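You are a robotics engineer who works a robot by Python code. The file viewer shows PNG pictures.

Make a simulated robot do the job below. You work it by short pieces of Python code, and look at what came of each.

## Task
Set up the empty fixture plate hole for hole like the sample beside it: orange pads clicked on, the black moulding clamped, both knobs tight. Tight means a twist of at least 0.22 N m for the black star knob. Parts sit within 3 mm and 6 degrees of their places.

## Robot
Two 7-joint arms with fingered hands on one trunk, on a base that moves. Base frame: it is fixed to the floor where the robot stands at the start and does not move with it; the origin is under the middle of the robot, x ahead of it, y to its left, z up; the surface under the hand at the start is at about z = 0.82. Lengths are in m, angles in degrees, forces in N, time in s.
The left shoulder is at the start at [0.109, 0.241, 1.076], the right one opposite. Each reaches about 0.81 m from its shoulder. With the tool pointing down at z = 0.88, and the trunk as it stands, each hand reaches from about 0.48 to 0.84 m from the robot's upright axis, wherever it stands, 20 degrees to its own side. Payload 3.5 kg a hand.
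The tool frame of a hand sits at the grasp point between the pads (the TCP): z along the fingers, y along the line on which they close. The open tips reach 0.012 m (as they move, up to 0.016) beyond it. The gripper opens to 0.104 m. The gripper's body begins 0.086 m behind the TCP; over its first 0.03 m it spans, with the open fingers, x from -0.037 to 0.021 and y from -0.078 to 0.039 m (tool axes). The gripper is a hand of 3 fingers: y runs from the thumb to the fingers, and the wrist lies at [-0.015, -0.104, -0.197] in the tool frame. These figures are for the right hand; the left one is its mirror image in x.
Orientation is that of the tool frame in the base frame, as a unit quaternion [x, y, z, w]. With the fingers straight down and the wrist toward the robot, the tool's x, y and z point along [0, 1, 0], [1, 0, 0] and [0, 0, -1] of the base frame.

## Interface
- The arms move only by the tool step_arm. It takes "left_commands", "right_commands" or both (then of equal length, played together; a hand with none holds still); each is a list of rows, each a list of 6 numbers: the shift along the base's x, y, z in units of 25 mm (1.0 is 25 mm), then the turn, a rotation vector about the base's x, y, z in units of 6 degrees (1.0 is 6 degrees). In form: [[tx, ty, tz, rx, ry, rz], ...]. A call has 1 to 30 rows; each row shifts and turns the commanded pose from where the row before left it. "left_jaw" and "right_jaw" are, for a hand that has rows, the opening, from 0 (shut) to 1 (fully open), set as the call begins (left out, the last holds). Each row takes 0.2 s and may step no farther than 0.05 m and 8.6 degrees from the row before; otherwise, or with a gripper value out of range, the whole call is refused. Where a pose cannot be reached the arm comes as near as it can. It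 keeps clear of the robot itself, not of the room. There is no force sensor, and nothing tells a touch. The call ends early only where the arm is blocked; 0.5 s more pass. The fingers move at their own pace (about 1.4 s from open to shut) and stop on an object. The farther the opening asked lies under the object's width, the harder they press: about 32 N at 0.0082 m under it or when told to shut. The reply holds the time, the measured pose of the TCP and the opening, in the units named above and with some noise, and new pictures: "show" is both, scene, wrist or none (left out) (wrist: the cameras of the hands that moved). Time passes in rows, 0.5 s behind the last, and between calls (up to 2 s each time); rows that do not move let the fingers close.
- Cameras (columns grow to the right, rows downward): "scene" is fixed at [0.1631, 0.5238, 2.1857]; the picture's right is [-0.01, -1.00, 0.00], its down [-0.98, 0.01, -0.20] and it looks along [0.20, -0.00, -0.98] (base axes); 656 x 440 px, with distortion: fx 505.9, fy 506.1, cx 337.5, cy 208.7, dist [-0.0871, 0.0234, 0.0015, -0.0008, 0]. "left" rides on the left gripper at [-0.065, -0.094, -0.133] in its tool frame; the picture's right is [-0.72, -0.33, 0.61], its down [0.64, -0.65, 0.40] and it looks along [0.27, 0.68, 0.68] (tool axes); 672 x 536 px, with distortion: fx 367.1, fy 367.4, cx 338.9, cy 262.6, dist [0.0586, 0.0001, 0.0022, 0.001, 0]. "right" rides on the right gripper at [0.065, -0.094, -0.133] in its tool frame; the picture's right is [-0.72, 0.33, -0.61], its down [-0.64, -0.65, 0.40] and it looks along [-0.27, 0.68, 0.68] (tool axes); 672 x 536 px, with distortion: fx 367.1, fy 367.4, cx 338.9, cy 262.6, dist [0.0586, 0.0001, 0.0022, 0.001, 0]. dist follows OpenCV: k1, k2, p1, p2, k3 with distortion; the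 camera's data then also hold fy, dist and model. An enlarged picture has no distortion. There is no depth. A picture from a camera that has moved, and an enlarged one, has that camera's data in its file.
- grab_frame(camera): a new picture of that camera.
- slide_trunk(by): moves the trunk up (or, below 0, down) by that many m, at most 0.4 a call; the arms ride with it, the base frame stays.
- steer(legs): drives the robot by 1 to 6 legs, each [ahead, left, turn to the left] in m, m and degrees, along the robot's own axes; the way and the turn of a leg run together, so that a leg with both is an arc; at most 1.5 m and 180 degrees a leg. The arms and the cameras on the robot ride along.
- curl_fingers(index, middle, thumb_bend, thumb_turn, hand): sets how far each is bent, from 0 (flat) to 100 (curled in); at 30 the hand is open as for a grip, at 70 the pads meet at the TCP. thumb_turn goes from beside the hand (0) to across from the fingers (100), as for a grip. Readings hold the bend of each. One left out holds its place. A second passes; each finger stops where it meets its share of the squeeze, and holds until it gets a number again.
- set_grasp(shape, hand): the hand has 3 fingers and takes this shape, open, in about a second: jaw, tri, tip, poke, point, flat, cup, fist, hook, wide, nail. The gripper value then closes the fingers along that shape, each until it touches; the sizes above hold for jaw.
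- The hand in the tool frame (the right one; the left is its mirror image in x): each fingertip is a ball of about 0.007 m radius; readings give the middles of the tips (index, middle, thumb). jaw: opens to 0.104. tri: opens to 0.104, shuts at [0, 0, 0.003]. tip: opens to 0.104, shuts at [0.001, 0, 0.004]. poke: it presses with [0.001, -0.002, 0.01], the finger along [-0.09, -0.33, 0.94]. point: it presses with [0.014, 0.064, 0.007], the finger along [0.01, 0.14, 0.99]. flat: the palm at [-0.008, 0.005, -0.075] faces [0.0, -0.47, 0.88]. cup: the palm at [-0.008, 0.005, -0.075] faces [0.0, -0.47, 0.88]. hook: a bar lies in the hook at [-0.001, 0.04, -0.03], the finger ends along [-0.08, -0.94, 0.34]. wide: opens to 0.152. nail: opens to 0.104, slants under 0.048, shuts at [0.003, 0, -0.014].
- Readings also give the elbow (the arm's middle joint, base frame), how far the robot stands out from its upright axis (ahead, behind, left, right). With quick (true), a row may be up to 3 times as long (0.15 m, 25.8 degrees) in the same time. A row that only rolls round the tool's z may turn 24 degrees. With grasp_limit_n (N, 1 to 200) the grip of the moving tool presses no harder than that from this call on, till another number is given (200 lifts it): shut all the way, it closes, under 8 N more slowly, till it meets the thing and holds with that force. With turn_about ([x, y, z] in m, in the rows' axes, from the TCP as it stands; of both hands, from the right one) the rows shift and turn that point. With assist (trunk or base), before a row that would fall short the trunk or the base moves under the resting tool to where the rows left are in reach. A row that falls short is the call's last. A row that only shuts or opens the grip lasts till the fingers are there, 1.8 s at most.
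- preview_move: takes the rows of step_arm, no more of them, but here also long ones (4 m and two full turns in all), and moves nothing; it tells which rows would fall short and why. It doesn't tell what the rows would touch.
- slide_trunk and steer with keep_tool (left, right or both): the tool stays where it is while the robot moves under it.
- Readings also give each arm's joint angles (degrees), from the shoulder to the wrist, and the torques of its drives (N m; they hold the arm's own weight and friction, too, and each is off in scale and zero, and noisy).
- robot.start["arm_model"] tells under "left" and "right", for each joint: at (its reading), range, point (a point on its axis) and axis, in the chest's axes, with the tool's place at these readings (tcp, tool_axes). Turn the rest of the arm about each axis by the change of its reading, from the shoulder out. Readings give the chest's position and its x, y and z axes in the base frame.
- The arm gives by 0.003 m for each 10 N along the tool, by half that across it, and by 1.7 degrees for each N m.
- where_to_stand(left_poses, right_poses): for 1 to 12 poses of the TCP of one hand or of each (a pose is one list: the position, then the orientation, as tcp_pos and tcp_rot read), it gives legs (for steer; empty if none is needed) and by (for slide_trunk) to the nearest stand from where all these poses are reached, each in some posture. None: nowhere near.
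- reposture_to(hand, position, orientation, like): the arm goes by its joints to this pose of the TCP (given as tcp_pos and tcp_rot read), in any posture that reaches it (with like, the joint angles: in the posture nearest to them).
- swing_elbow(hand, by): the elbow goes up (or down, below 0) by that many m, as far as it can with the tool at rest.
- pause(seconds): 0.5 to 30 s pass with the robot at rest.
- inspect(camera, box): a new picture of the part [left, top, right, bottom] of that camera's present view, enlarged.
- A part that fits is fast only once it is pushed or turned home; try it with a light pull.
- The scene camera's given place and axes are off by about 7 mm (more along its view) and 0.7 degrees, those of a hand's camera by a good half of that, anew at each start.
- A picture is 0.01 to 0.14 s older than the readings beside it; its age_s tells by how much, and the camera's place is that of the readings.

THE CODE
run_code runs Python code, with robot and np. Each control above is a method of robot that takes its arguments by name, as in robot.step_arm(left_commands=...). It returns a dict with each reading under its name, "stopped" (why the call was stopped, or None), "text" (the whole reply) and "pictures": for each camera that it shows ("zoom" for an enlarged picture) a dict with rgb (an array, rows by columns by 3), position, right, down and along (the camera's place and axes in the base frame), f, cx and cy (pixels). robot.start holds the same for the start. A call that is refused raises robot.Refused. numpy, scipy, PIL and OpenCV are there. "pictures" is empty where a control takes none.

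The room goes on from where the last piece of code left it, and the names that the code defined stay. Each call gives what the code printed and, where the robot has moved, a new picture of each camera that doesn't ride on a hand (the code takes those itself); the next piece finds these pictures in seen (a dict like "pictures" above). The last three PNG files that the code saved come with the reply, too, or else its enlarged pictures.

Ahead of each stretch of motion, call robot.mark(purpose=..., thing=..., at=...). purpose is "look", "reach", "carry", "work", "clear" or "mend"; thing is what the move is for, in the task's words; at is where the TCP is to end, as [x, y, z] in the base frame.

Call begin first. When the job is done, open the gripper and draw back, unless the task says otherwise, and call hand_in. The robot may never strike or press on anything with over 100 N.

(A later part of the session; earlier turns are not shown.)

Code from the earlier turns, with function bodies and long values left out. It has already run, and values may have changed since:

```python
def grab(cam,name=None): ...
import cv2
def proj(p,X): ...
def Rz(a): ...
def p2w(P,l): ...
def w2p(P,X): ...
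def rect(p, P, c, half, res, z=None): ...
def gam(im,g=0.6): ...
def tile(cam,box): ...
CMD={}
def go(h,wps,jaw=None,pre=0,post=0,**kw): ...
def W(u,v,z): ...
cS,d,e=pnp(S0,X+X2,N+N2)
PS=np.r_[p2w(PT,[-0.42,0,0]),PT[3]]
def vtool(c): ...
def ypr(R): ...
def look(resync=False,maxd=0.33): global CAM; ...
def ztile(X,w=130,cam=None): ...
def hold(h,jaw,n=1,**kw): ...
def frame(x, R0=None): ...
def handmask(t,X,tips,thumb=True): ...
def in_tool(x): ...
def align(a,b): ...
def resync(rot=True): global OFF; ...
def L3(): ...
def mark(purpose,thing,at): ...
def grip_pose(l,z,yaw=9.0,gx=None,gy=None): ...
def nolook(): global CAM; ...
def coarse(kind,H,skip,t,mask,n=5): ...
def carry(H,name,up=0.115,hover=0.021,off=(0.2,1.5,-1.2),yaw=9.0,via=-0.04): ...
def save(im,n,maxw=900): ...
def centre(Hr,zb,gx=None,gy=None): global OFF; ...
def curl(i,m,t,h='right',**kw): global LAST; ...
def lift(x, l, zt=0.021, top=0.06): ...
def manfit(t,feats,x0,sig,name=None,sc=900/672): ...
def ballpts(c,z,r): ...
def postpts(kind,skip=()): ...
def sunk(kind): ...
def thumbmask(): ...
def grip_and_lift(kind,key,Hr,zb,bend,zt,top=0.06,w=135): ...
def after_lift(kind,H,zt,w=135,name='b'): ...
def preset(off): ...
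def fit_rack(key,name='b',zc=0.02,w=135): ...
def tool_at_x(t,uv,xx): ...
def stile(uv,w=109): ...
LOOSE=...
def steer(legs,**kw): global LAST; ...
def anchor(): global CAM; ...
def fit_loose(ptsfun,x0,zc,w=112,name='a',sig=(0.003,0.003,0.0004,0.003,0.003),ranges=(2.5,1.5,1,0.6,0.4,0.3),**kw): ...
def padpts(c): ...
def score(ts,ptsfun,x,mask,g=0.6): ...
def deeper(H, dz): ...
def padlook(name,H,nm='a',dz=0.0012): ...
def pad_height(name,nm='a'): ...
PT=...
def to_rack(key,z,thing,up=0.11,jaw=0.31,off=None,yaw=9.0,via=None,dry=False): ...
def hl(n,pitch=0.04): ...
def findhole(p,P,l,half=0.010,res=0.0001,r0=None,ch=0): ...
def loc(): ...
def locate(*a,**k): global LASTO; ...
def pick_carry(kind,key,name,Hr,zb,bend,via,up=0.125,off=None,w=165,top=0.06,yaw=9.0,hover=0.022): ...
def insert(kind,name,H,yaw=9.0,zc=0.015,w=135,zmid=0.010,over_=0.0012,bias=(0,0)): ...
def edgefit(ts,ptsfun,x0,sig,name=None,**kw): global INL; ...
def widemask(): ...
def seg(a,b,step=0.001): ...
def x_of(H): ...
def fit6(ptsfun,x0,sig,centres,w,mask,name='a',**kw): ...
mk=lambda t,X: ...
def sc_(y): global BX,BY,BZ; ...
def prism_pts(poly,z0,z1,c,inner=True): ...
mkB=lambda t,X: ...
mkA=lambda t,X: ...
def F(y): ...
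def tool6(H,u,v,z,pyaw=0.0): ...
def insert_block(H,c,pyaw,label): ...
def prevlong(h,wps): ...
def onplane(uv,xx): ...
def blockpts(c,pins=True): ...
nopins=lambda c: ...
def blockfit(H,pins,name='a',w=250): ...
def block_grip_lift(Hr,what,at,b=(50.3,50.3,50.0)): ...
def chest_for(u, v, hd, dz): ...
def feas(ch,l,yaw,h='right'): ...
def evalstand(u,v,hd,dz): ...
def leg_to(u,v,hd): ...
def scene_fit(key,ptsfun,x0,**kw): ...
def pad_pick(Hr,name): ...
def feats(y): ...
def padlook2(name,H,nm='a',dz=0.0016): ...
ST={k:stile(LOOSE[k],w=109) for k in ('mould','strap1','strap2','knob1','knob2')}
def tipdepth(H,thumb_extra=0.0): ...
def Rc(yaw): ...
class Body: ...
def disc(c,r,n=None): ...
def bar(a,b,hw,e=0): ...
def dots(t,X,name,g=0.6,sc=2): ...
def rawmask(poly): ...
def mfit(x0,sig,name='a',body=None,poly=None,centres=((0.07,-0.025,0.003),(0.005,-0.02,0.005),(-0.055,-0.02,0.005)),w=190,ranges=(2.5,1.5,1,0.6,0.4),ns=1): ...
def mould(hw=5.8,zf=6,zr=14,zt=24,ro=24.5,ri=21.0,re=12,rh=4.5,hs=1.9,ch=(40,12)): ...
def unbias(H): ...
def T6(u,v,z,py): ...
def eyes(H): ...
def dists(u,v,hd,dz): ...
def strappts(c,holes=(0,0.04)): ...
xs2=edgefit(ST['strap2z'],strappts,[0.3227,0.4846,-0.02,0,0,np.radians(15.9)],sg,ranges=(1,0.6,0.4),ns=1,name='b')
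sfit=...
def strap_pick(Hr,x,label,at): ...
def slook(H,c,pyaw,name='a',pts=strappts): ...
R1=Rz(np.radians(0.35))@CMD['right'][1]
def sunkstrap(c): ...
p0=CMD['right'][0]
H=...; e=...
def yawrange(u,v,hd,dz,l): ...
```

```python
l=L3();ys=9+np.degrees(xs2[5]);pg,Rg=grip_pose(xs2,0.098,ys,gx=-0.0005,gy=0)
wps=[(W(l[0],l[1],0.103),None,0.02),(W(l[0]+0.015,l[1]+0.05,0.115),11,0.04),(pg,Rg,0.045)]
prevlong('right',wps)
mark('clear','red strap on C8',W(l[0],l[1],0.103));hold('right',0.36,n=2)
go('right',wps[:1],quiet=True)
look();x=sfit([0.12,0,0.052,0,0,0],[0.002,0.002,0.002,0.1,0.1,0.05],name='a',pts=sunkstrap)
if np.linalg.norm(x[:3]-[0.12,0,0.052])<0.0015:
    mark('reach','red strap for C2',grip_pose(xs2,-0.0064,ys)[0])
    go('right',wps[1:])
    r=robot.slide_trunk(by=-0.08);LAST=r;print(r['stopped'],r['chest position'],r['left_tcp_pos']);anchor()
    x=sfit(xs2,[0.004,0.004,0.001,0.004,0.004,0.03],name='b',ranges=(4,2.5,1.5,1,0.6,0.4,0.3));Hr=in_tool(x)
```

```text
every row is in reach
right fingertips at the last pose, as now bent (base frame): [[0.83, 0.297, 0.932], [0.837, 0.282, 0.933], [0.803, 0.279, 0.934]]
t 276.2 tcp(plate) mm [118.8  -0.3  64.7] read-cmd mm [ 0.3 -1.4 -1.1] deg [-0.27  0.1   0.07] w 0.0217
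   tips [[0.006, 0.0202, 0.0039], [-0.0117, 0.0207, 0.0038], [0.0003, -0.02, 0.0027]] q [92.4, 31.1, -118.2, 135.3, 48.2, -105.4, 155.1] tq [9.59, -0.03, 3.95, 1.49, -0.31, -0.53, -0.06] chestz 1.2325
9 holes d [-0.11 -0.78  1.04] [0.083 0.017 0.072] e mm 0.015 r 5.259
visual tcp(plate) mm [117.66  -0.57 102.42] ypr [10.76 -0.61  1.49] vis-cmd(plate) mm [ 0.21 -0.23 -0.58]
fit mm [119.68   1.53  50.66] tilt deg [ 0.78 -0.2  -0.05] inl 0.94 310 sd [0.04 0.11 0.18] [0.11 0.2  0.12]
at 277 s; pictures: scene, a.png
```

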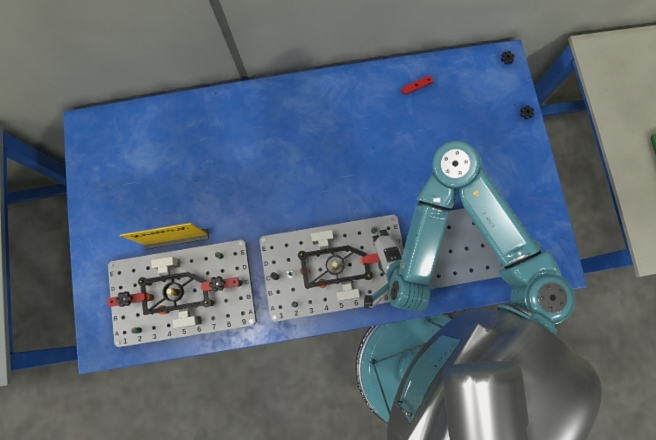

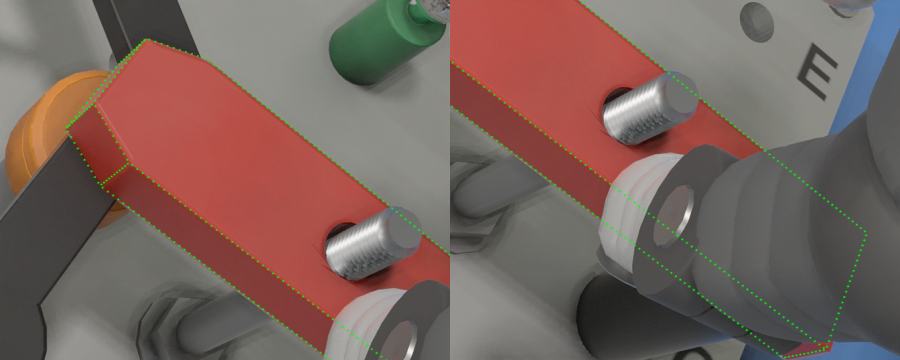

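```python
mark('reach','red strap for C2',grip_pose(xs2,-0.0064,ys)[0])
go('right',wps[1:])
r=robot.slide_trunk(by=-0.08);LAST=r;print(r['stopped'],r['chest position'],r['left_tcp_pos']);anchor()
x=sfit(xs2,[0.004,0.004,0.001,0.004,0.004,0.03],name='b',ranges=(4,2.5,1.5,1,0.6,0.4,0.3));Hr=in_tool(x)
t=stile(proj(cS,W(0.12,0,0.064)),w=55);im,U,V=rect(t,PT,[0.12,0,0.064],(0.06,0.03),0.000125);save(gam(im,0.6),'a')
```

```text
t 280.7 tcp(plate) mm [322.5 487.4  97.5] read-cmd mm [ 2.9  0.2 -0.5] deg [-0.04  0.16 -0.12] w 0.0369
   tips [[0.0059, 0.0264, 0.0048], [-0.0117, 0.0263, 0.0044], [-0.0003, -0.027, 0.0028]] q [93.2, 64.6, -112.8, 42.8, 101.7, -35.6, 10.6] tq [9.65, 0.84, 3.75, -1.84, 0.08, 0.55, -0.09] chestz 1.2323
None [-0.0089, 0.2695, 1.149] [-0.1945, 0.7637, 1.2401]
anchored tcp(plate) [324.3 484.3  19.3] [24.98  0.2  -0.07]
fit mm [320.92 485.44 -20.69] tilt deg [ 0.33  0.07 16.02] inl 0.9 391 sd [0.04 0.1  0.16] [0.11 0.15 0.1 ]
in tool mm [ 2.99  2.12 39.97] axis [-0.0009 -0.0094 -1.    ]
at 282 s; pictures: scene, b.png, a.png
```

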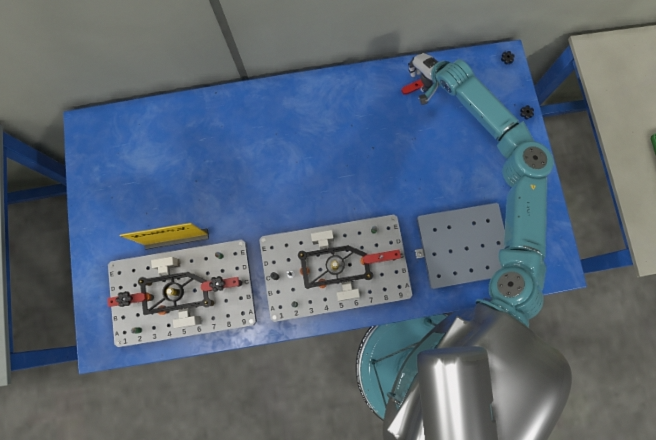

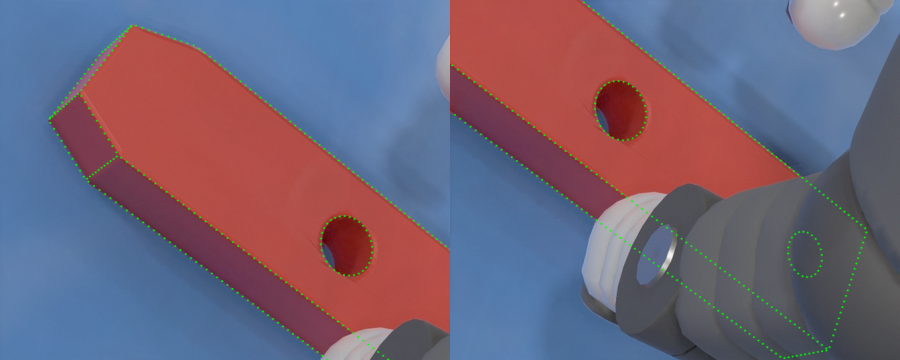

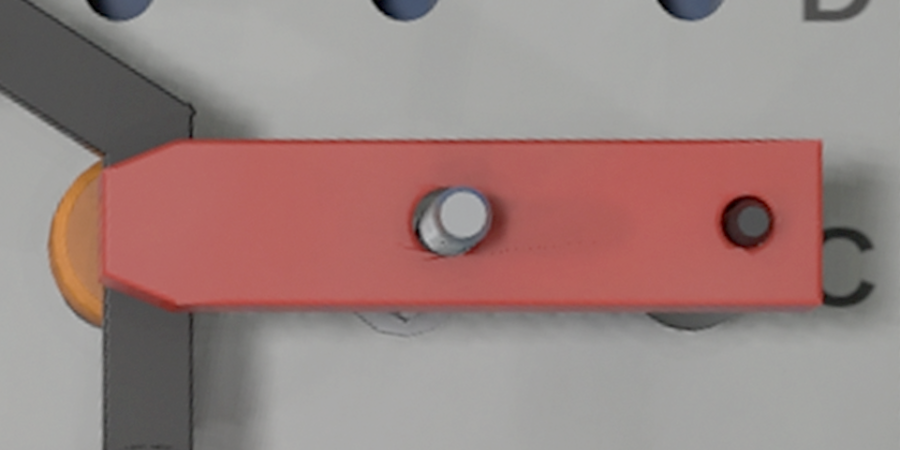

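```python
pg=grip_pose(x,-0.0064,ys)[0]
prevlong('right',[(pg,None),(pg+[0,0,0.05],None),(W(0.28,0.42,0.09),40),(W(0.10,0.24,0.125),110),(W(-0.08,0.06,0.125),180),(W(-0.12,0,0.11),189),(W(-0.12,0,0.063),189)])
H=strap_pick(Hr,x,'red strap onto the stud in C2 and the black post in C1',W(-0.12,0,0.0655))
```

```text
every row is in reach
right fingertips at the last pose, as now bent (base frame): [[0.245, 0.638, 0.897], [0.243, 0.655, 0.897], [0.297, 0.652, 0.898]]
dyaw 0.042738067049653605
read tcp(plate) mm [318.99 486.27  -6.48] ypr [25.01  0.25 -0.07] read-cmd(plate) [-1.42  0.92  0.61]
fit mm [320.36 486.03 -19.05] tilt deg [ 0.44 -0.1  15.99] inl 0.97 349 sd [0.04 0.1  0.13] [0.12 0.15 0.11]
in tool mm [-1.24 -0.55 12.58] axis [ 0.0025 -0.0114 -0.9999]
yaw in tool -0.02694182678309674
t 284.6 tcp(plate) mm [319.2 485.8  -5.8] read-cmd mm [0.3 1.2 1.3] deg [ 0.12  0.   -0.01] w 0.018
   tips [[0.0047, 0.0154, 0.0039], [-0.0096, 0.0159, 0.0014], [0.0017, -0.0161, 0.0045]] q [62.1, 68.5, -54.8, 51.8, 71.1, -45.2, 15.2] tq [6.97, 7.36, 3.28, -0.19, -0.05, -0.23, -0.2] chestz 1.1492
   bend [62.0, 64.0, 65.0, 100.0] None
t 285.9 tcp(plate) mm [319.3 485.6  41.6] read-cmd mm [ 0.1  1.1 -1.3] deg [-0.07  0.13 -0.01] w 0.0193
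   tips [[0.0062, 0.0168, 0.0048], [-0.0108, 0.0145, 0.0038], [0.0005, -0.0174, 0.0039]] q [66.0, 71.7, -53.1, 56.9, 69.4, -52.3, 16.5] tq [9.31, 8.37, 5.47, 0.48, 0.02, 0.64, -0.1] chestz 1.1491
read tcp(plate) mm [319.01 485.7   41.8 ] ypr [25.02  0.25 -0.09] read-cmd(plate) [-1.39  0.35 -1.1 ]
fit mm [320.29 486.62  26.  ] tilt deg [-2.97  4.05  9.05] inl 0.83 313 sd [0.05 0.13 0.17] [0.13 0.18 0.15]
in tool mm [-1.46  0.61 15.8 ] axis [-0.0836  0.026  -0.9962]
at 286 s; pictures: scene, b.png
```

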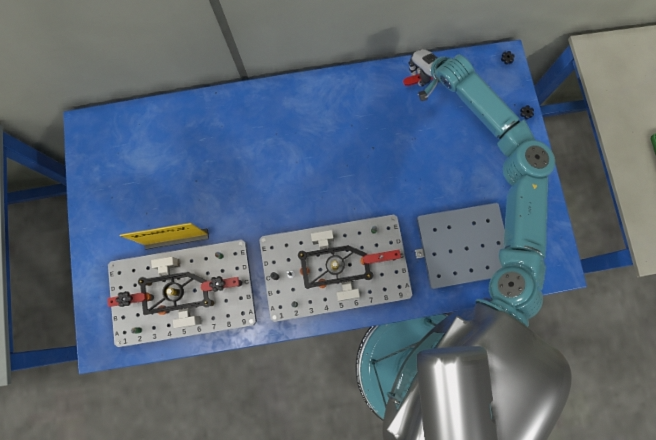

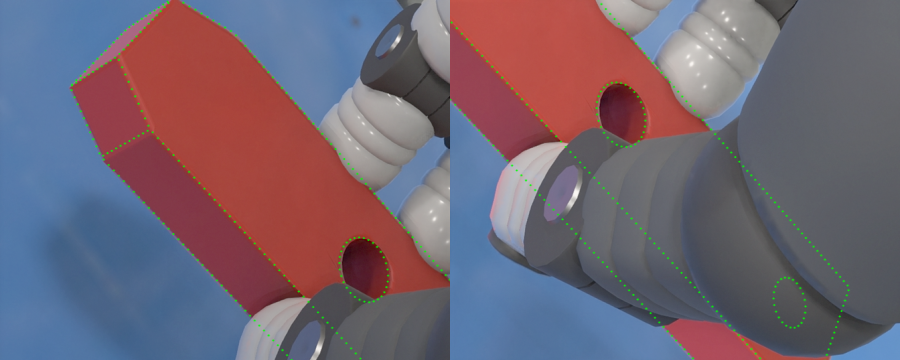

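```python
mark('mend','red strap for C2, held only by its top edge',CMD['right'][0]-[0,0,0.049])
p0=CMD['right'][0]
go('right',[(p0-[0,0,0.036],None,0.02),(p0-[0,0,0.0462],None,0.005)])
curl(58.5,58.5,59)
nolook();x=sfit([0.3203,0.4866,-0.02,0,0,np.radians(9.05)],[0.003,0.003,0.0007,0.004,0.004,0.08],name='a',ranges=(3,2,1.2,0.6,0.4,0.3));Hr=in_tool(x);print('yaw in tool',np.degrees(np.arctan2(Hr[1][1,0],-Hr[1][0,0])))
```

```text
t 287.3 tcp(plate) mm [317.6 486.2  -5.1] read-cmd mm [ 0.4  2.9 -1.8] deg [-0.07  0.13 -0.01] w 0.0187
   tips [[0.0072, 0.0169, 0.0025], [-0.0096, 0.0173, 0.0038], [0.0005, -0.0174, 0.0039]] q [61.4, 68.8, -53.4, 52.9, 70.0, -46.1, 15.9] tq [8.57, 9.44, 4.59, 1.35, -0.08, 0.66, -0.01] chestz 1.1492
t 288.5 tcp(plate) mm [317.8 486.2  -5. ] read-cmd mm [ 0.4  2.7 -1.7] deg [-0.07  0.13 -0.01] w 0.031
   tips [[0.0063, 0.0229, 0.0042], [-0.0107, 0.023, 0.0033], [0.0006, -0.0234, 0.0028]] q [61.4, 68.8, -53.4, 52.9, 70.0, -46.1, 15.9] tq [8.87, 8.81, 4.91, 0.65, 0.02, 0.52, -0.05] chestz 1.1492
   bend [58.0, 58.0, 59.0, 100.0] None
read tcp(plate) mm [318.36 485.3   -4.75] ypr [25.03  0.25 -0.08] read-cmd(plate) [-2.05 -0.04 -1.45]
fit mm [320.55 485.61 -19.99] tilt deg [ 0.26 -0.09 14.89] inl 0.96 336 sd [0.04 0.1  0.12] [0.12 0.14 0.11]
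in tool mm [-2.17 -0.25 15.25] axis [ 0.0014 -0.0083 -1.    ]
yaw in tool -1.1465415220602582
at 288 s; pictures: scene, a.png
```

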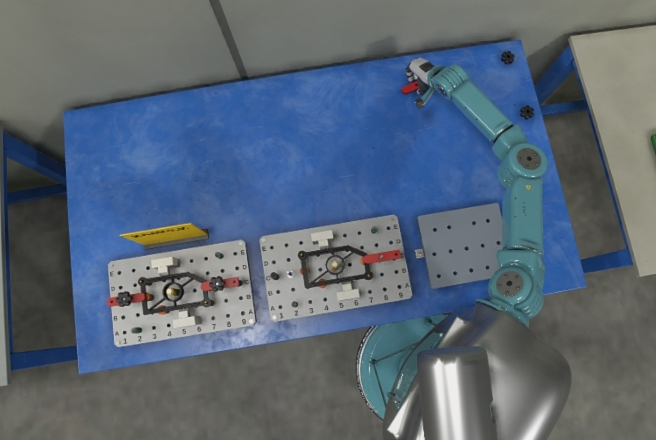

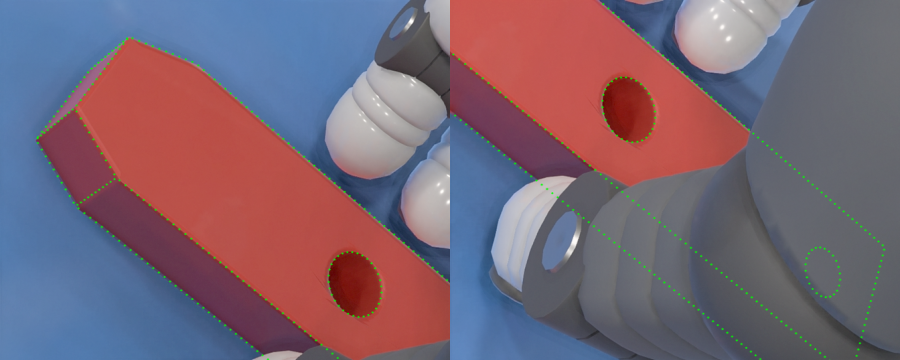

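```python
d=CMD['right'][1]@(Hr[0]-[-0.001,0,0.0123]);R1=Rz(np.radians(-1.1))@CMD['right'][1]
go('right',[(CMD['right'][0]+d,R1,0.004)])
nolook();x=sfit(x,[0.003,0.003,0.0005,0.004,0.004,0.03],name=None);Hr=in_tool(x);print('yaw in tool',np.degrees(np.arctan2(Hr[1][1,0],-Hr[1][0,0])))
if 0.0113<Hr[0][2]<0.0132 and abs(Hr[0][1])<0.0018:
    curl(63.3,63.3,64.0)
    mark('carry','red strap onto the stud in C2 and the black post in C1',W(-0.12,0,0.0655))
    p0=CMD['right'][0];go('right',[(p0+[0,0,0.012],None,0.006),(p0+[0,0,0.05],None,0.025)])
    nolook();x=sfit(x_of(Hr),[0.003,0.003,0.003,0.15,0.15,0.08],name='b');H=in_tool(x)
```

```text
t 288.9 tcp(plate) mm [318.5 484.9  -7. ] read-cmd mm [-1.   3.  -0.8] deg [-0.07  0.13  0.  ] w 0.0304
   tips [[0.0063, 0.0229, 0.0042], [-0.0107, 0.023, 0.0033], [0.0001, -0.0215, 0.0027]] q [60.9, 68.9, -53.6, 53.2, 69.3, -45.9, 17.5] tq [8.34, 9.45, 4.63, 0.84, -0.14, 0.43, -0.04] chestz 1.1492
read tcp(plate) mm [319.32 485.13  -7.57] ypr [23.96  0.28 -0.07] read-cmd(plate) [-2.28 -0.3  -1.33]
fit mm [319.95 485.9  -20.08] tilt deg [ 0.33 -0.14 14.76] inl 0.96 335 sd [0.04 0.1  0.12] [0.12 0.15 0.11]
in tool mm [-0.78  0.64 12.51] axis [ 0.0027 -0.0097 -0.9999]
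yaw in tool -0.2008898465299654
t 290.1 tcp(plate) mm [320.2 485.4  -7.1] read-cmd mm [-0.3  1.4 -0.9] deg [-0.07  0.13  0.  ] w 0.0184
   tips [[0.0065, 0.0151, 0.0042], [-0.0107, 0.0153, 0.004], [0.0007, -0.0182, 0.0038]] q [61.0, 68.9, -53.6, 53.1, 69.3, -45.9, 17.5] tq [7.69, 7.85, 4.2, 0.47, 0.05, 0.02, -0.13] chestz 1.1492
   bend [63.0, 64.0, 65.0, 100.0] None
t 291.5 tcp(plate) mm [321.3 486.5  44.9] read-cmd mm [1.  0.5 1.1] deg [-0.23  0.09  0.01] w 0.0186
   tips [[0.0065, 0.0151, 0.0042], [-0.011, 0.0135, 0.0035], [0.0012, -0.0188, 0.0041]] q [65.3, 71.7, -51.7, 57.1, 68.2, -53.0, 17.5] tq [9.52, 8.84, 5.86, 0.53, 0.09, 0.5, -0.07] chestz 1.1491
read tcp(plate) mm [322.16 486.25  43.51] ypr [23.96  0.25 -0.14] read-cmd(plate) [ 0.55  0.82 -0.25]
fit mm [322.63 485.8   28.91] tilt deg [ 3.32  0.76 13.05] inl 0.79 303 sd [0.05 0.14 0.19] [0.15 0.21 0.14]
in tool mm [-0.31 -0.49 14.6 ] axis [-0.0004 -0.0638 -0.998 ]
at 292 s; pictures: scene, b.png
```

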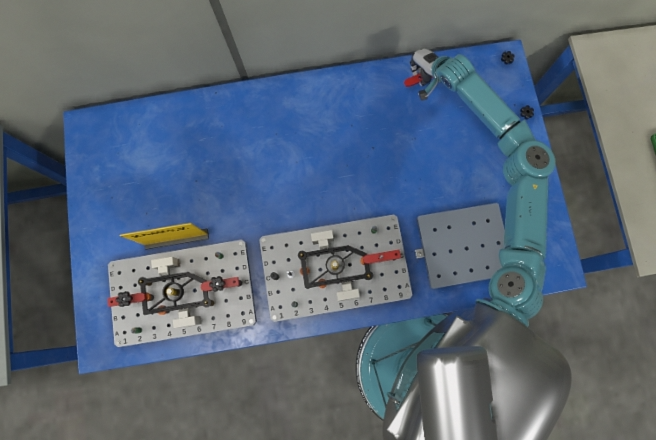

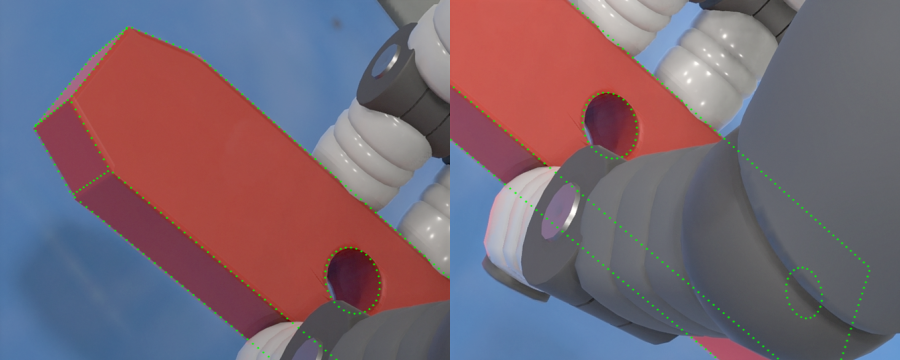

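```python
def sfit2(x0,sig,name=None,pts=strappts,ranges=(1.5,1,0.6,0.4,0.3)):
    o,R=frame(x0);ts=[ztile(o+R@np.array(c),w=112,cam=CAM) for c in((-0.031,0,0.006),(-0.004,0,0.008),(0.035,-0.011,0.0))];tips=LAST['right_fingertips'];th=thumbmask()
    x=edgefit(ts,pts,x0,sig,ranges=ranges,mask=lambda t,X:handmask(t,X,tips,th),ns=3)
    if name:
        o,R=frame(x);P,_=pts((CAM['position']-o)@R);ims=[cv2.resize(dots(t,o+P@R.T,None,sc=1),(560,448)) for t in ts];ims.append(ims[0]*0)
        save(np.vstack([np.hstack(ims[:2]),np.hstack(ims[2:4])]),name,maxw=1120)
    return x
x=sfit2(x,[0.003,0.003,0.003,0.15,0.15,0.08],'a');H=in_tool(x)
```

```text
fit mm [322.63 485.87  28.82] tilt deg [ 3.38  0.77 13.05] inl 0.83 282 sd [0.05 0.14 0.19] [0.14 0.2  0.14]
in tool mm [-0.32 -0.43 14.69] axis [-0.0001 -0.0648 -0.9979]
at 292 s; pictures: a.png
```

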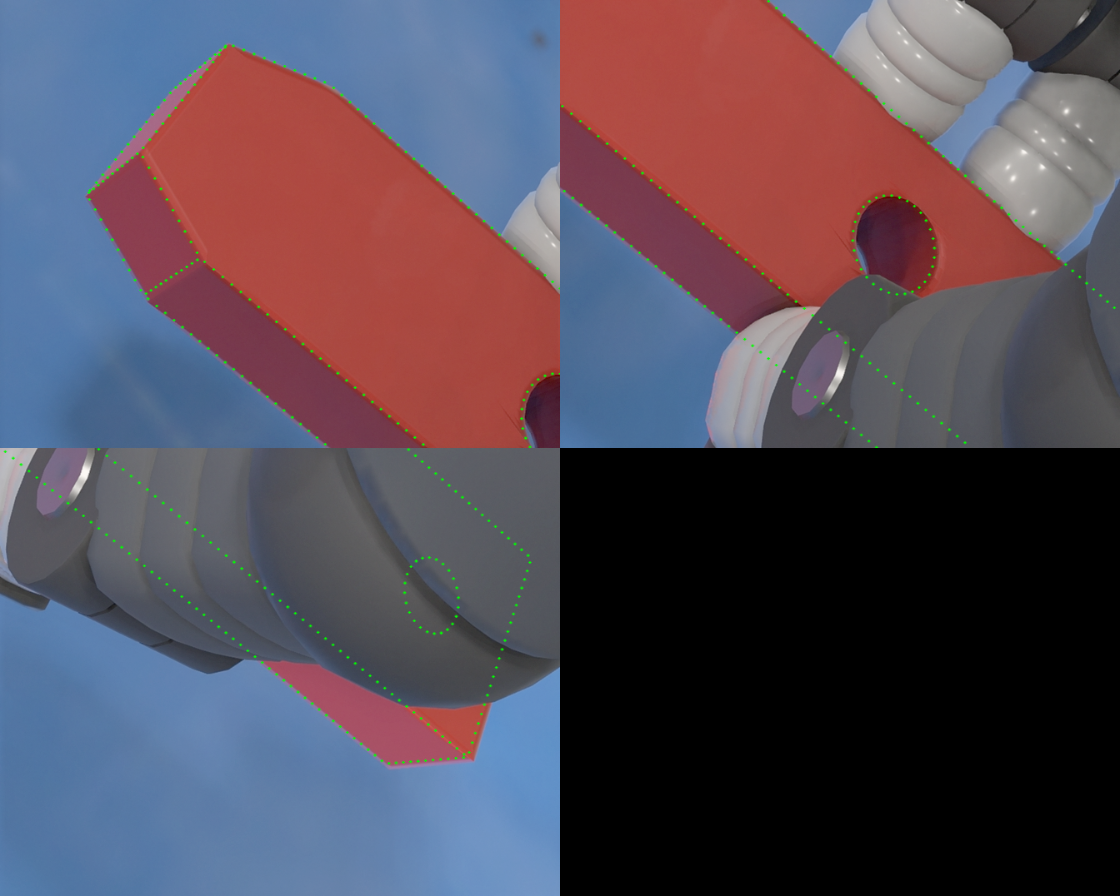

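```python
def sfit2(x0,sig,name=None,pts=strappts,ranges=(1.5,1,0.6,0.4,0.3)):
    o,R=frame(x0);ts=[ztile(o+R@np.array(c),w=112,cam=CAM) for c in((-0.031,0,0.006),(-0.004,0,0.008),(0.035,-0.011,0.0))];tips=LAST['right_fingertips'];th=thumbmask()
    def pts2(c):
        P,T=pts(c);k=(P[:,0]<0.02)|((P[:,1]<-0.0105)&(((P[:,0]>0.038)&(P[:,2]<0.001))|((P[:,0]>0.0499)&(P[:,2]<0.009))));P,T=P[k],T[k]
        j=P[:,0]>0.02;return np.vstack([P,P[j],P[j]]),np.vstack([T,T[j],T[j]])
    def mk(t,X): return handmask(t,X,tips,th)&(((X-o)@R)[:,0]<0.03)
    x=edgefit(ts,pts2,x0,sig,ranges=ranges,mask=mk,ns=3)
    if name:
        o,R=frame(x);P,_=pts((CAM['position']-o)@R);ims=[cv2.resize(dots(t,o+P@R.T,None,sc=1),(560,448)) for t in ts];ims.append(ims[0]*0)
        save(np.vstack([np.hstack(ims[:2]),np.hstack(ims[2:4])]),name,maxw=1120)
    return x
x=sfit2(x,[0.003,0.003,0.003,0.15,0.15,0.08],'a');H=in_tool(x)
```

```text
fit mm [322.73 485.73  29.1 ] tilt deg [ 3.41  0.35 12.9 ] inl 0.87 342 sd [0.03 0.1  0.13] [0.15 0.13 0.09]
in tool mm [-0.38 -0.59 14.41] axis [ 0.007  -0.0634 -0.998 ]
at 292 s; pictures: a.png
```

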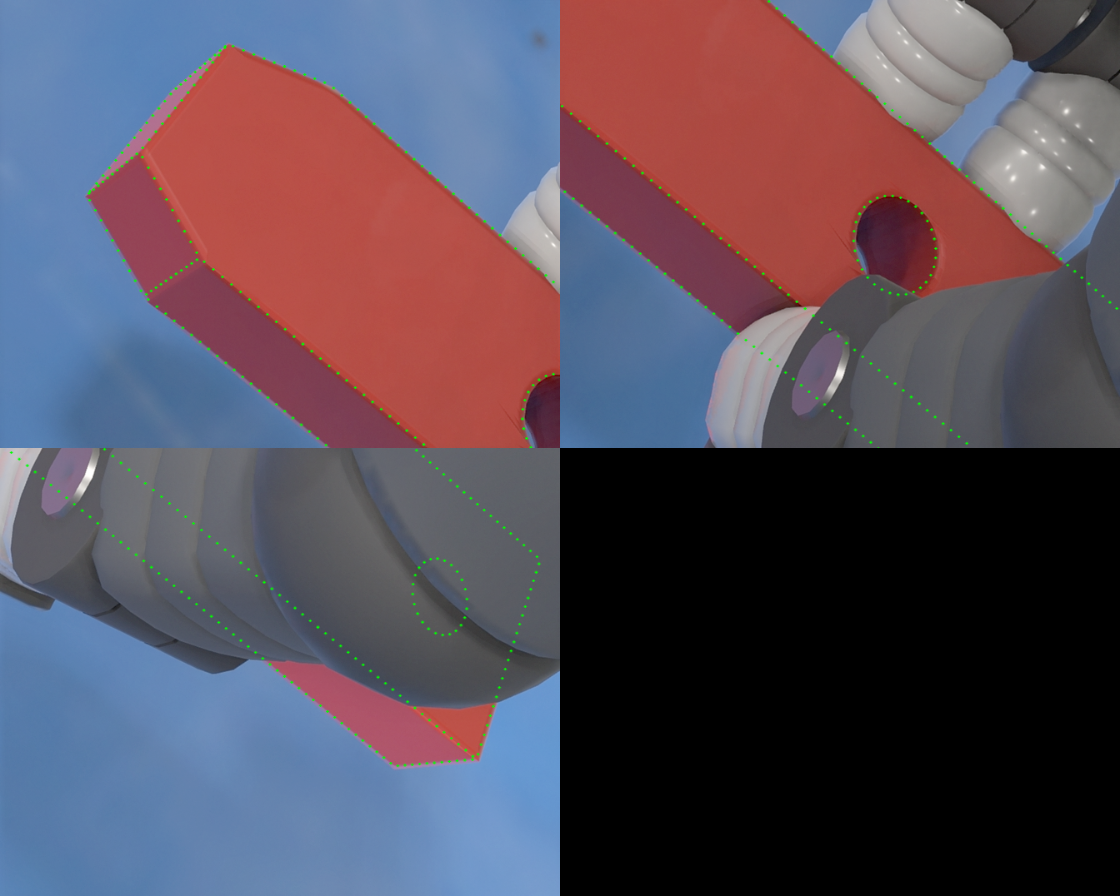

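```python
CMD['right']=list(vtool(CAM))
wps=[(*T6(0.28,0.42,0.072,28),0.035),(*T6(0.10,0.24,0.105,100),0.04),(*T6(-0.08,0.06,0.105,170),0.04),(*T6(-0.12,0.0,0.098,180),0.025),(*T6(-0.12,0,0.0875,180),0.008)]
prevlong('right',wps)
go('right',wps)
def slook(H,c,pyaw,name='a',pts=strappts):
    look();x=sfit2(x_of(H),[0.002,0.002,0.002,0.1,0.1,0.05],name=name,pts=pts,ranges=(2.5,1.5,1,0.6,0.4,0.3));H=in_tool(x);o,Rp=frame(x);s=np.cos(np.radians(pyaw))
    e=[w2p(PT,o+Rp@[a,0,0])-[c+s*a,0,0] for a in(0,0.04,-0.04)];print('stud hole',np.round(e[0]*1000,2),'heel hole',np.round(e[1]*1000,2),'nose',np.round(e[2]*1000,2));return H,e
H,e=slook(H,-0.12,180)
```

```text
every row is in reach
right fingertips at the last pose, as now bent (base frame): [[0.255, 0.639, 0.935], [0.252, 0.656, 0.935], [0.287, 0.65, 0.937]]
t 296.9 tcp(plate) mm [-121.8   -2.8  103.6] read-cmd mm [-1.6  1.9  1.8] deg [-0.1  -0.08 -0.27] w 0.0185
   tips [[0.0065, 0.0151, 0.0042], [-0.011, 0.0135, 0.0035], [0.0012, -0.0188, 0.0041]] q [90.3, 3.5, -67.2, 49.4, 101.7, -100.4, -86.6] tq [15.09, -0.08, 4.38, 1.97, 0.62, 0.03, 0.0] chestz 1.1507
5 holes d [ 1.53  0.53 -0.73] [ 0.009  0.048 -0.047] e mm 0.013 r 5.234
visual tcp(plate) mm [-120.31   -2.14  101.81] ypr [-169.09    3.54    0.56] vis-cmd(plate) mm [-0.65 -0.65 -0.03]
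fit mm [-120.31    0.53   88.59] tilt deg [  3.19  -1.4  180.08] inl 0.88 347 sd [0.05 0.08 0.12] [0.14 0.14 0.08]
in tool mm [-0.04 -1.85 13.36] axis [-0.0166 -0.0069 -0.9998]
stud hole [-0.31  0.53 88.59] heel hole [-0.29  0.5  87.6 ] nose [-0.32  0.56 89.57]
at 297 s; pictures: scene, a.png
```

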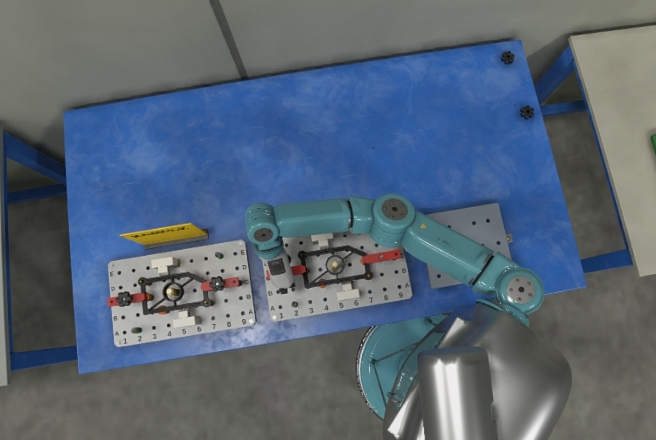

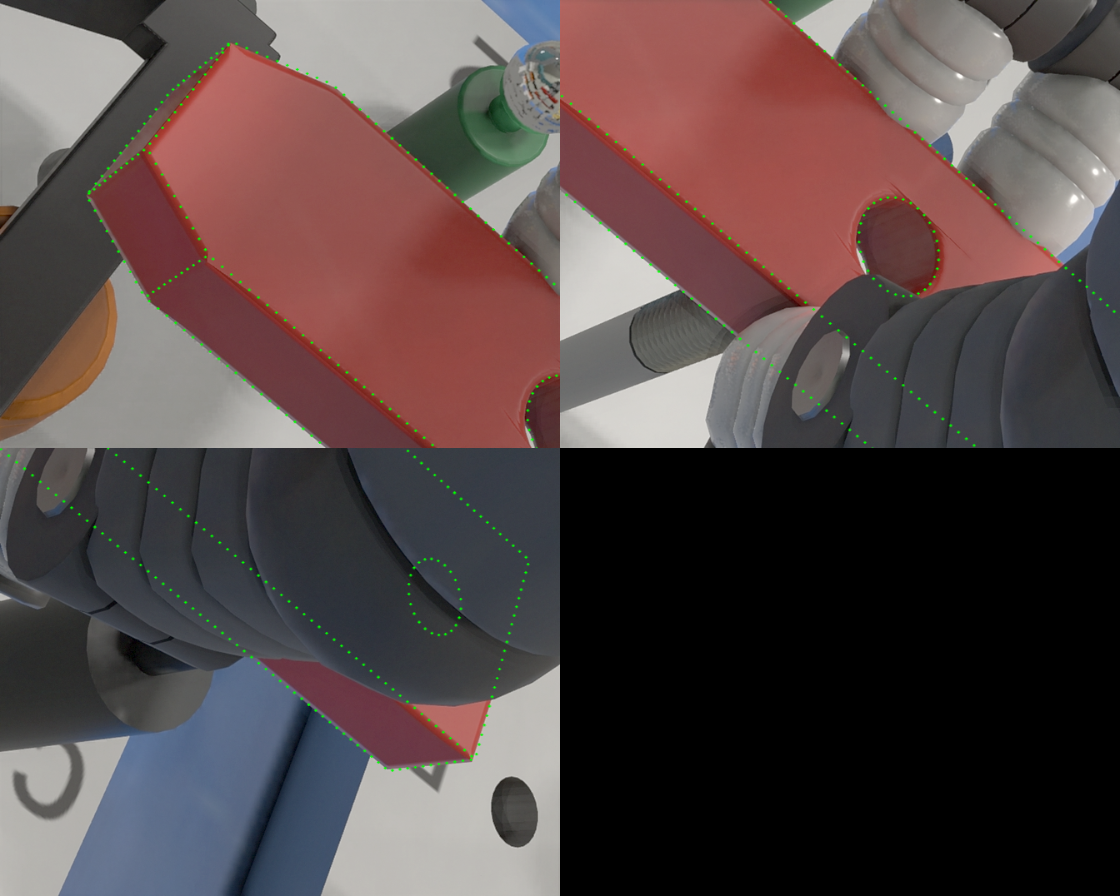

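```python
a=H[1][:,2];b=a+[0.008,-0.005,0];b/=np.linalg.norm(b);H=(H[0],align(a,b)@H[1]);Hs=H
resync();p1,R1=tool6(H,-0.12,0,0.083,180)
go('right',[(p1,R1,0.002)],quiet=True)
H,e=slook(H,-0.12,180)
t=stile(proj(cS,W(-0.12,0,0.09)),w=60);o,Rp=frame(x_of(Hs));P,_=strappts((t['position']-o)@Rp);dots(t,o+P@Rp.T,'b')
```

```text
OFF [13.29 -4.37 -0.15]
5 holes d [ 1.46 -1.29  0.39] [-0.014 -0.095 -0.037] e mm 0.007 r 5.237
visual tcp(plate) mm [-120.1    -1.24   95.37] ypr [-169.18    0.58   -0.37] vis-cmd(plate) mm [-0.31  0.76 -0.97]
fit mm [-120.38    0.55   81.89] tilt deg [   0.13   -0.24 -179.93] inl 0.82 348 sd [0.05 0.09 0.12] [0.15 0.14 0.09]
in tool mm [-0.14 -1.66 13.49] axis [-0.0107 -0.0081 -0.9999]
stud hole [-0.38  0.55 81.89] heel hole [-0.38  0.5  81.73] nose [-0.38  0.6  82.06]
at 298 s; pictures: scene, a.png, b.png
```

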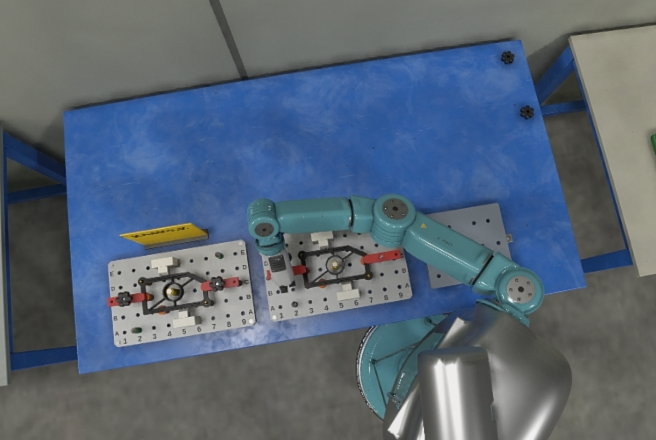

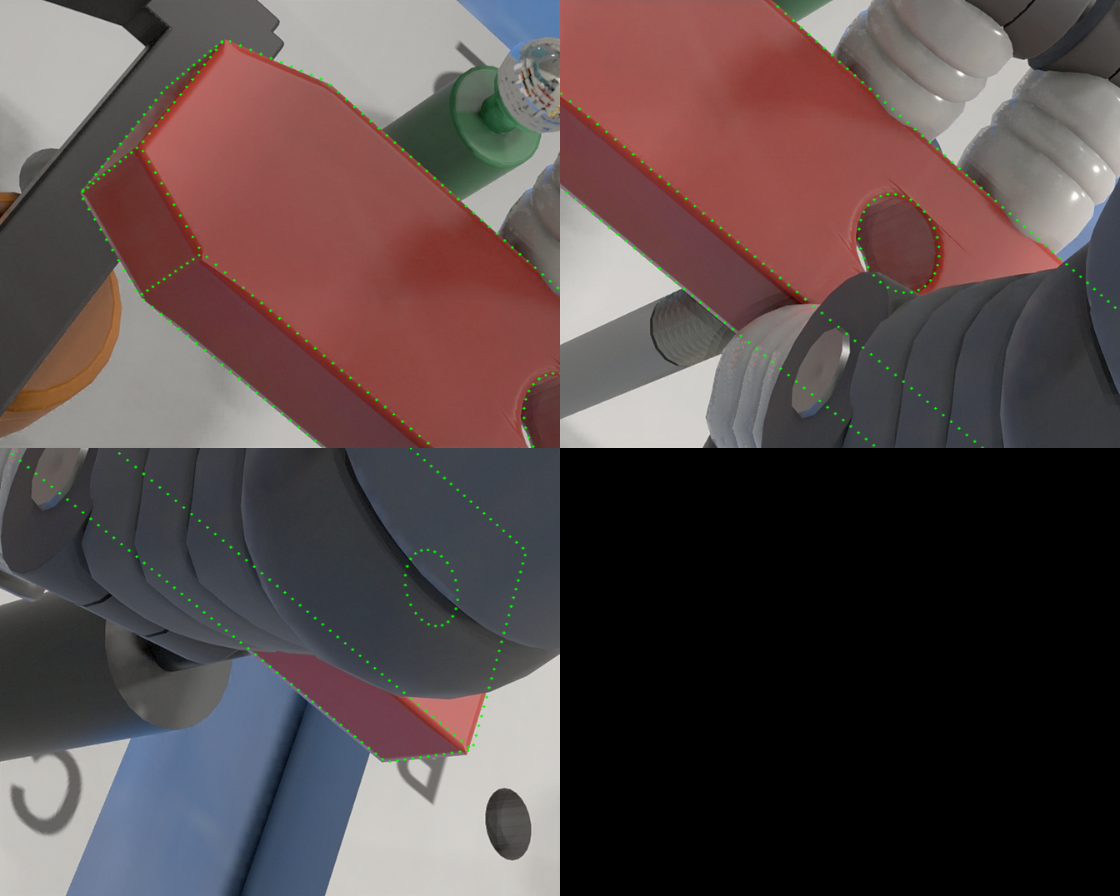

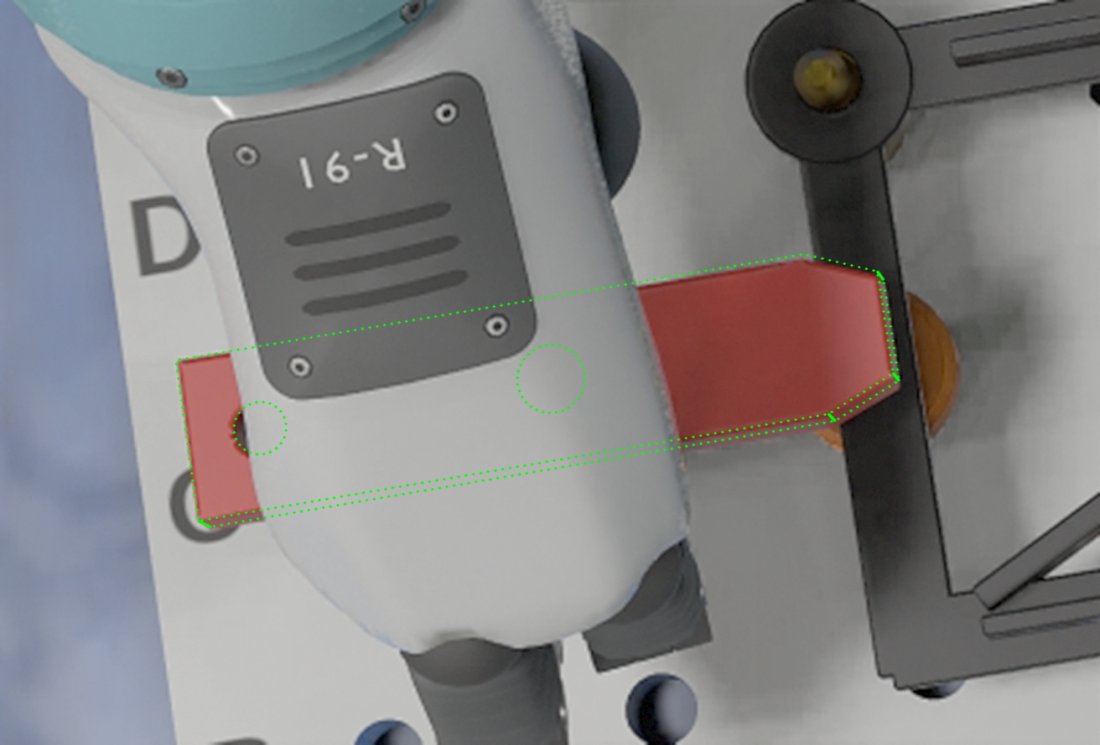

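```python
go('right',[(CMD['right'][0]+Rz(PT[3])@[0.0002,-0.0002,0.0695-e[0][2]],None,0.003)])
H,e=slook(H,-0.12,180,pts=sunkstrap)
if e[0][2]<0.0715 and np.linalg.norm(e[1][:2])<0.0014:
    p0=CMD['right'][0];c=-0.6*e[1][:2]
    go('right',[(p0+Rz(PT[3])@np.r_[c,-0.002],None,0.003),(p0+Rz(PT[3])@np.r_[c,-0.0095],None,0.003)])
    H,e=slook(H,-0.12,180,pts=sunkstrap)
    if abs(e[1][2]-e[2][2])<0.003 and e[0][2]<0.0622:
        go('right',[(CMD['right'][0]+Rz(PT[3])@[-0.5*e[0][0],-0.5*e[0][1],0.0513-e[0][2]],None,0.003)])
        H,e=slook(H,-0.12,180,pts=sunkstrap)
```

```text
t 299.1 tcp(plate) mm [-120.3   -1.3   82.5] read-cmd mm [ 0.8  0.8 -1.4] deg [-0.14 -0.11  0.09] w 0.0185
   tips [[0.0065, 0.0151, 0.0042], [-0.011, 0.0135, 0.0035], [0.0012, -0.0188, 0.0041]] q [87.7, 4.0, -66.2, 47.8, 102.1, -99.4, -89.8] tq [15.31, -0.59, 4.37, 1.74, 0.58, 0.05, -0.06] chestz 1.1507
5 holes d [ 0.37 -1.11 -0.11] [ 0.003 -0.003  0.013] e mm 0.01 r 5.239
visual tcp(plate) mm [-119.11   -0.83   82.74] ypr [-169.16    0.55   -0.31] vis-cmd(plate) mm [ 0.48  1.37 -1.2 ]
fit mm [-119.34    1.03   69.4 ] tilt deg [   0.23   -0.95 -179.55] inl 0.84 315 sd [0.05 0.1  0.14] [0.15 0.17 0.11]
in tool mm [-0.1  -1.74 13.36] axis [-0.022  -0.0061 -0.9997]
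stud hole [ 0.66  1.03 69.4 ] heel hole [ 0.67  0.72 68.73] nose [ 0.65  1.35 70.06]
t 300.2 tcp(plate) mm [-121.6   -1.5   73.7] read-cmd mm [ 0.9  1.8 -0.7] deg [-0.14 -0.11  0.02] w 0.0186
   tips [[0.0065, 0.0151, 0.0042], [-0.011, 0.0135, 0.0035], [0.0012, -0.0188, 0.0041]] q [86.9, 3.7, -66.4, 47.0, 101.4, -98.7, -90.8] tq [14.8, -0.8, 4.36, 2.04, 0.52, -0.01, -0.09] chestz 1.1507
5 holes d [-0.03 -0.59  0.03] [0.004 0.079 0.035] e mm 0.01 r 5.241
visual tcp(plate) mm [-120.1    -0.87   72.66] ypr [-169.19    0.59   -0.35] vis-cmd(plate) mm [-0.11  1.76 -1.79]
fit mm [-120.38    0.99   59.27] tilt deg [   0.49   -0.17 -179.87] inl 0.84 311 sd [0.05 0.11 0.15] [0.15 0.18 0.12]
in tool mm [-0.14 -1.73 13.41] axis [-0.0093 -0.0019 -1.    ]
stud hole [-0.38  0.99 59.27] heel hole [-0.38  0.9  59.15] nose [-0.38  1.08 59.39]
t 301.1 tcp(plate) mm [-120.3   -2.3   66.3] read-cmd mm [ 0.7  0.7 -0.2] deg [-0.14 -0.11  0.02] w 0.0185
   tips [[0.0055, 0.0139, 0.0038], [-0.011, 0.0135, 0.0035], [0.0012, -0.0188, 0.0041]] q [86.1, 3.7, -66.5, 47.1, 101.0, -98.2, -91.2] tq [13.72, 0.2, 3.97, 1.99, 0.42, 0.14, -0.09] chestz 1.1508
5 holes d [ 0.67 -0.33 -0.83] [-0.005 -0.073 -0.012] e mm 0.009 r 5.242
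visual tcp(plate) mm [-119.4    -1.18   65.71] ypr [-169.18    0.64   -0.34] vis-cmd(plate) mm [ 0.39  1.94 -0.76]
fit mm [-119.61    1.08   52.83] tilt deg [   1.59    0.15 -180.18] inl 0.87 304 sd [0.05 0.11 0.15] [0.16 0.17 0.11]
in tool mm [-0.06 -2.13 12.91] axis [-0.0043  0.0166 -0.9999]
stud hole [ 0.39  1.08 52.83] heel hole [ 0.39  1.2  52.94] nose [ 0.39  0.96 52.73]
at 301 s; pictures: scene, a.png
```

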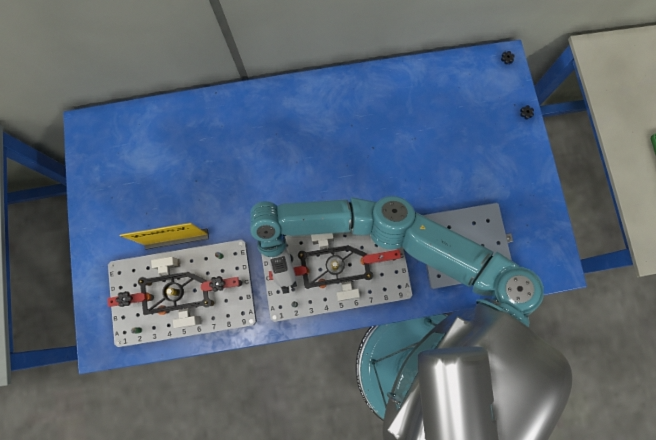

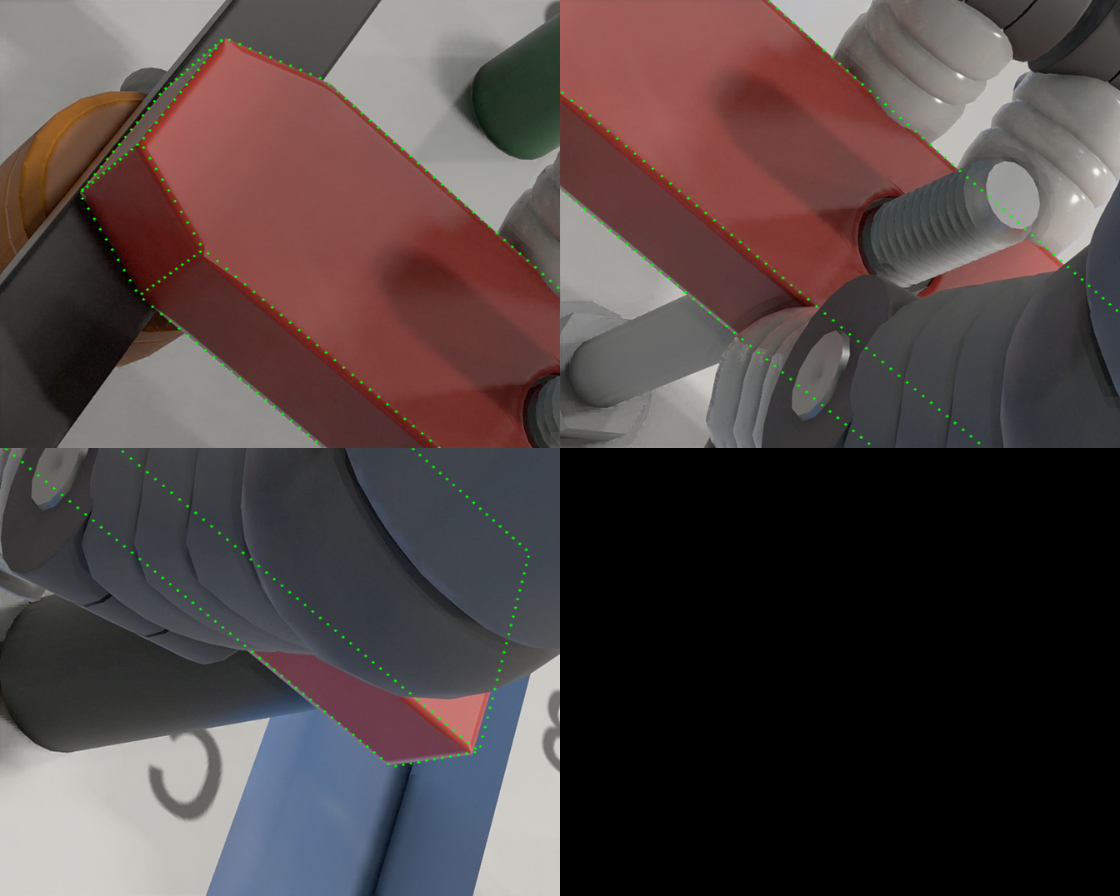

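```python
ims=[];raw=[]
for k,c in (('knob2',(0.625,0.350)),('knob1',(0.609,0.528))):
    t=stile(LOOSE[k],w=36);ST[k+'z']=t
    im,U,V=rect(t,PT,[c[0],c[1],0.003],(0.032,0.032),0.000125);ims.append(gam(im,0.5))
save(np.hstack(ims),'a',maxw=1100)
pl=grab('left');ims=[]
for c in (0.12,-0.12):
    u=proj(pl,p2w(PS,[c,0,0.07]));t=tile('left',[u[0]-35,u[1]-28,u[0]+35,u[1]+28]);ims.append(cv2.resize(gam(t['rgb'],0.55),(560,448)))
save(np.hstack(ims),'b',maxw=1120)
```

```text
at 301 s; pictures: a.png, b.png
```

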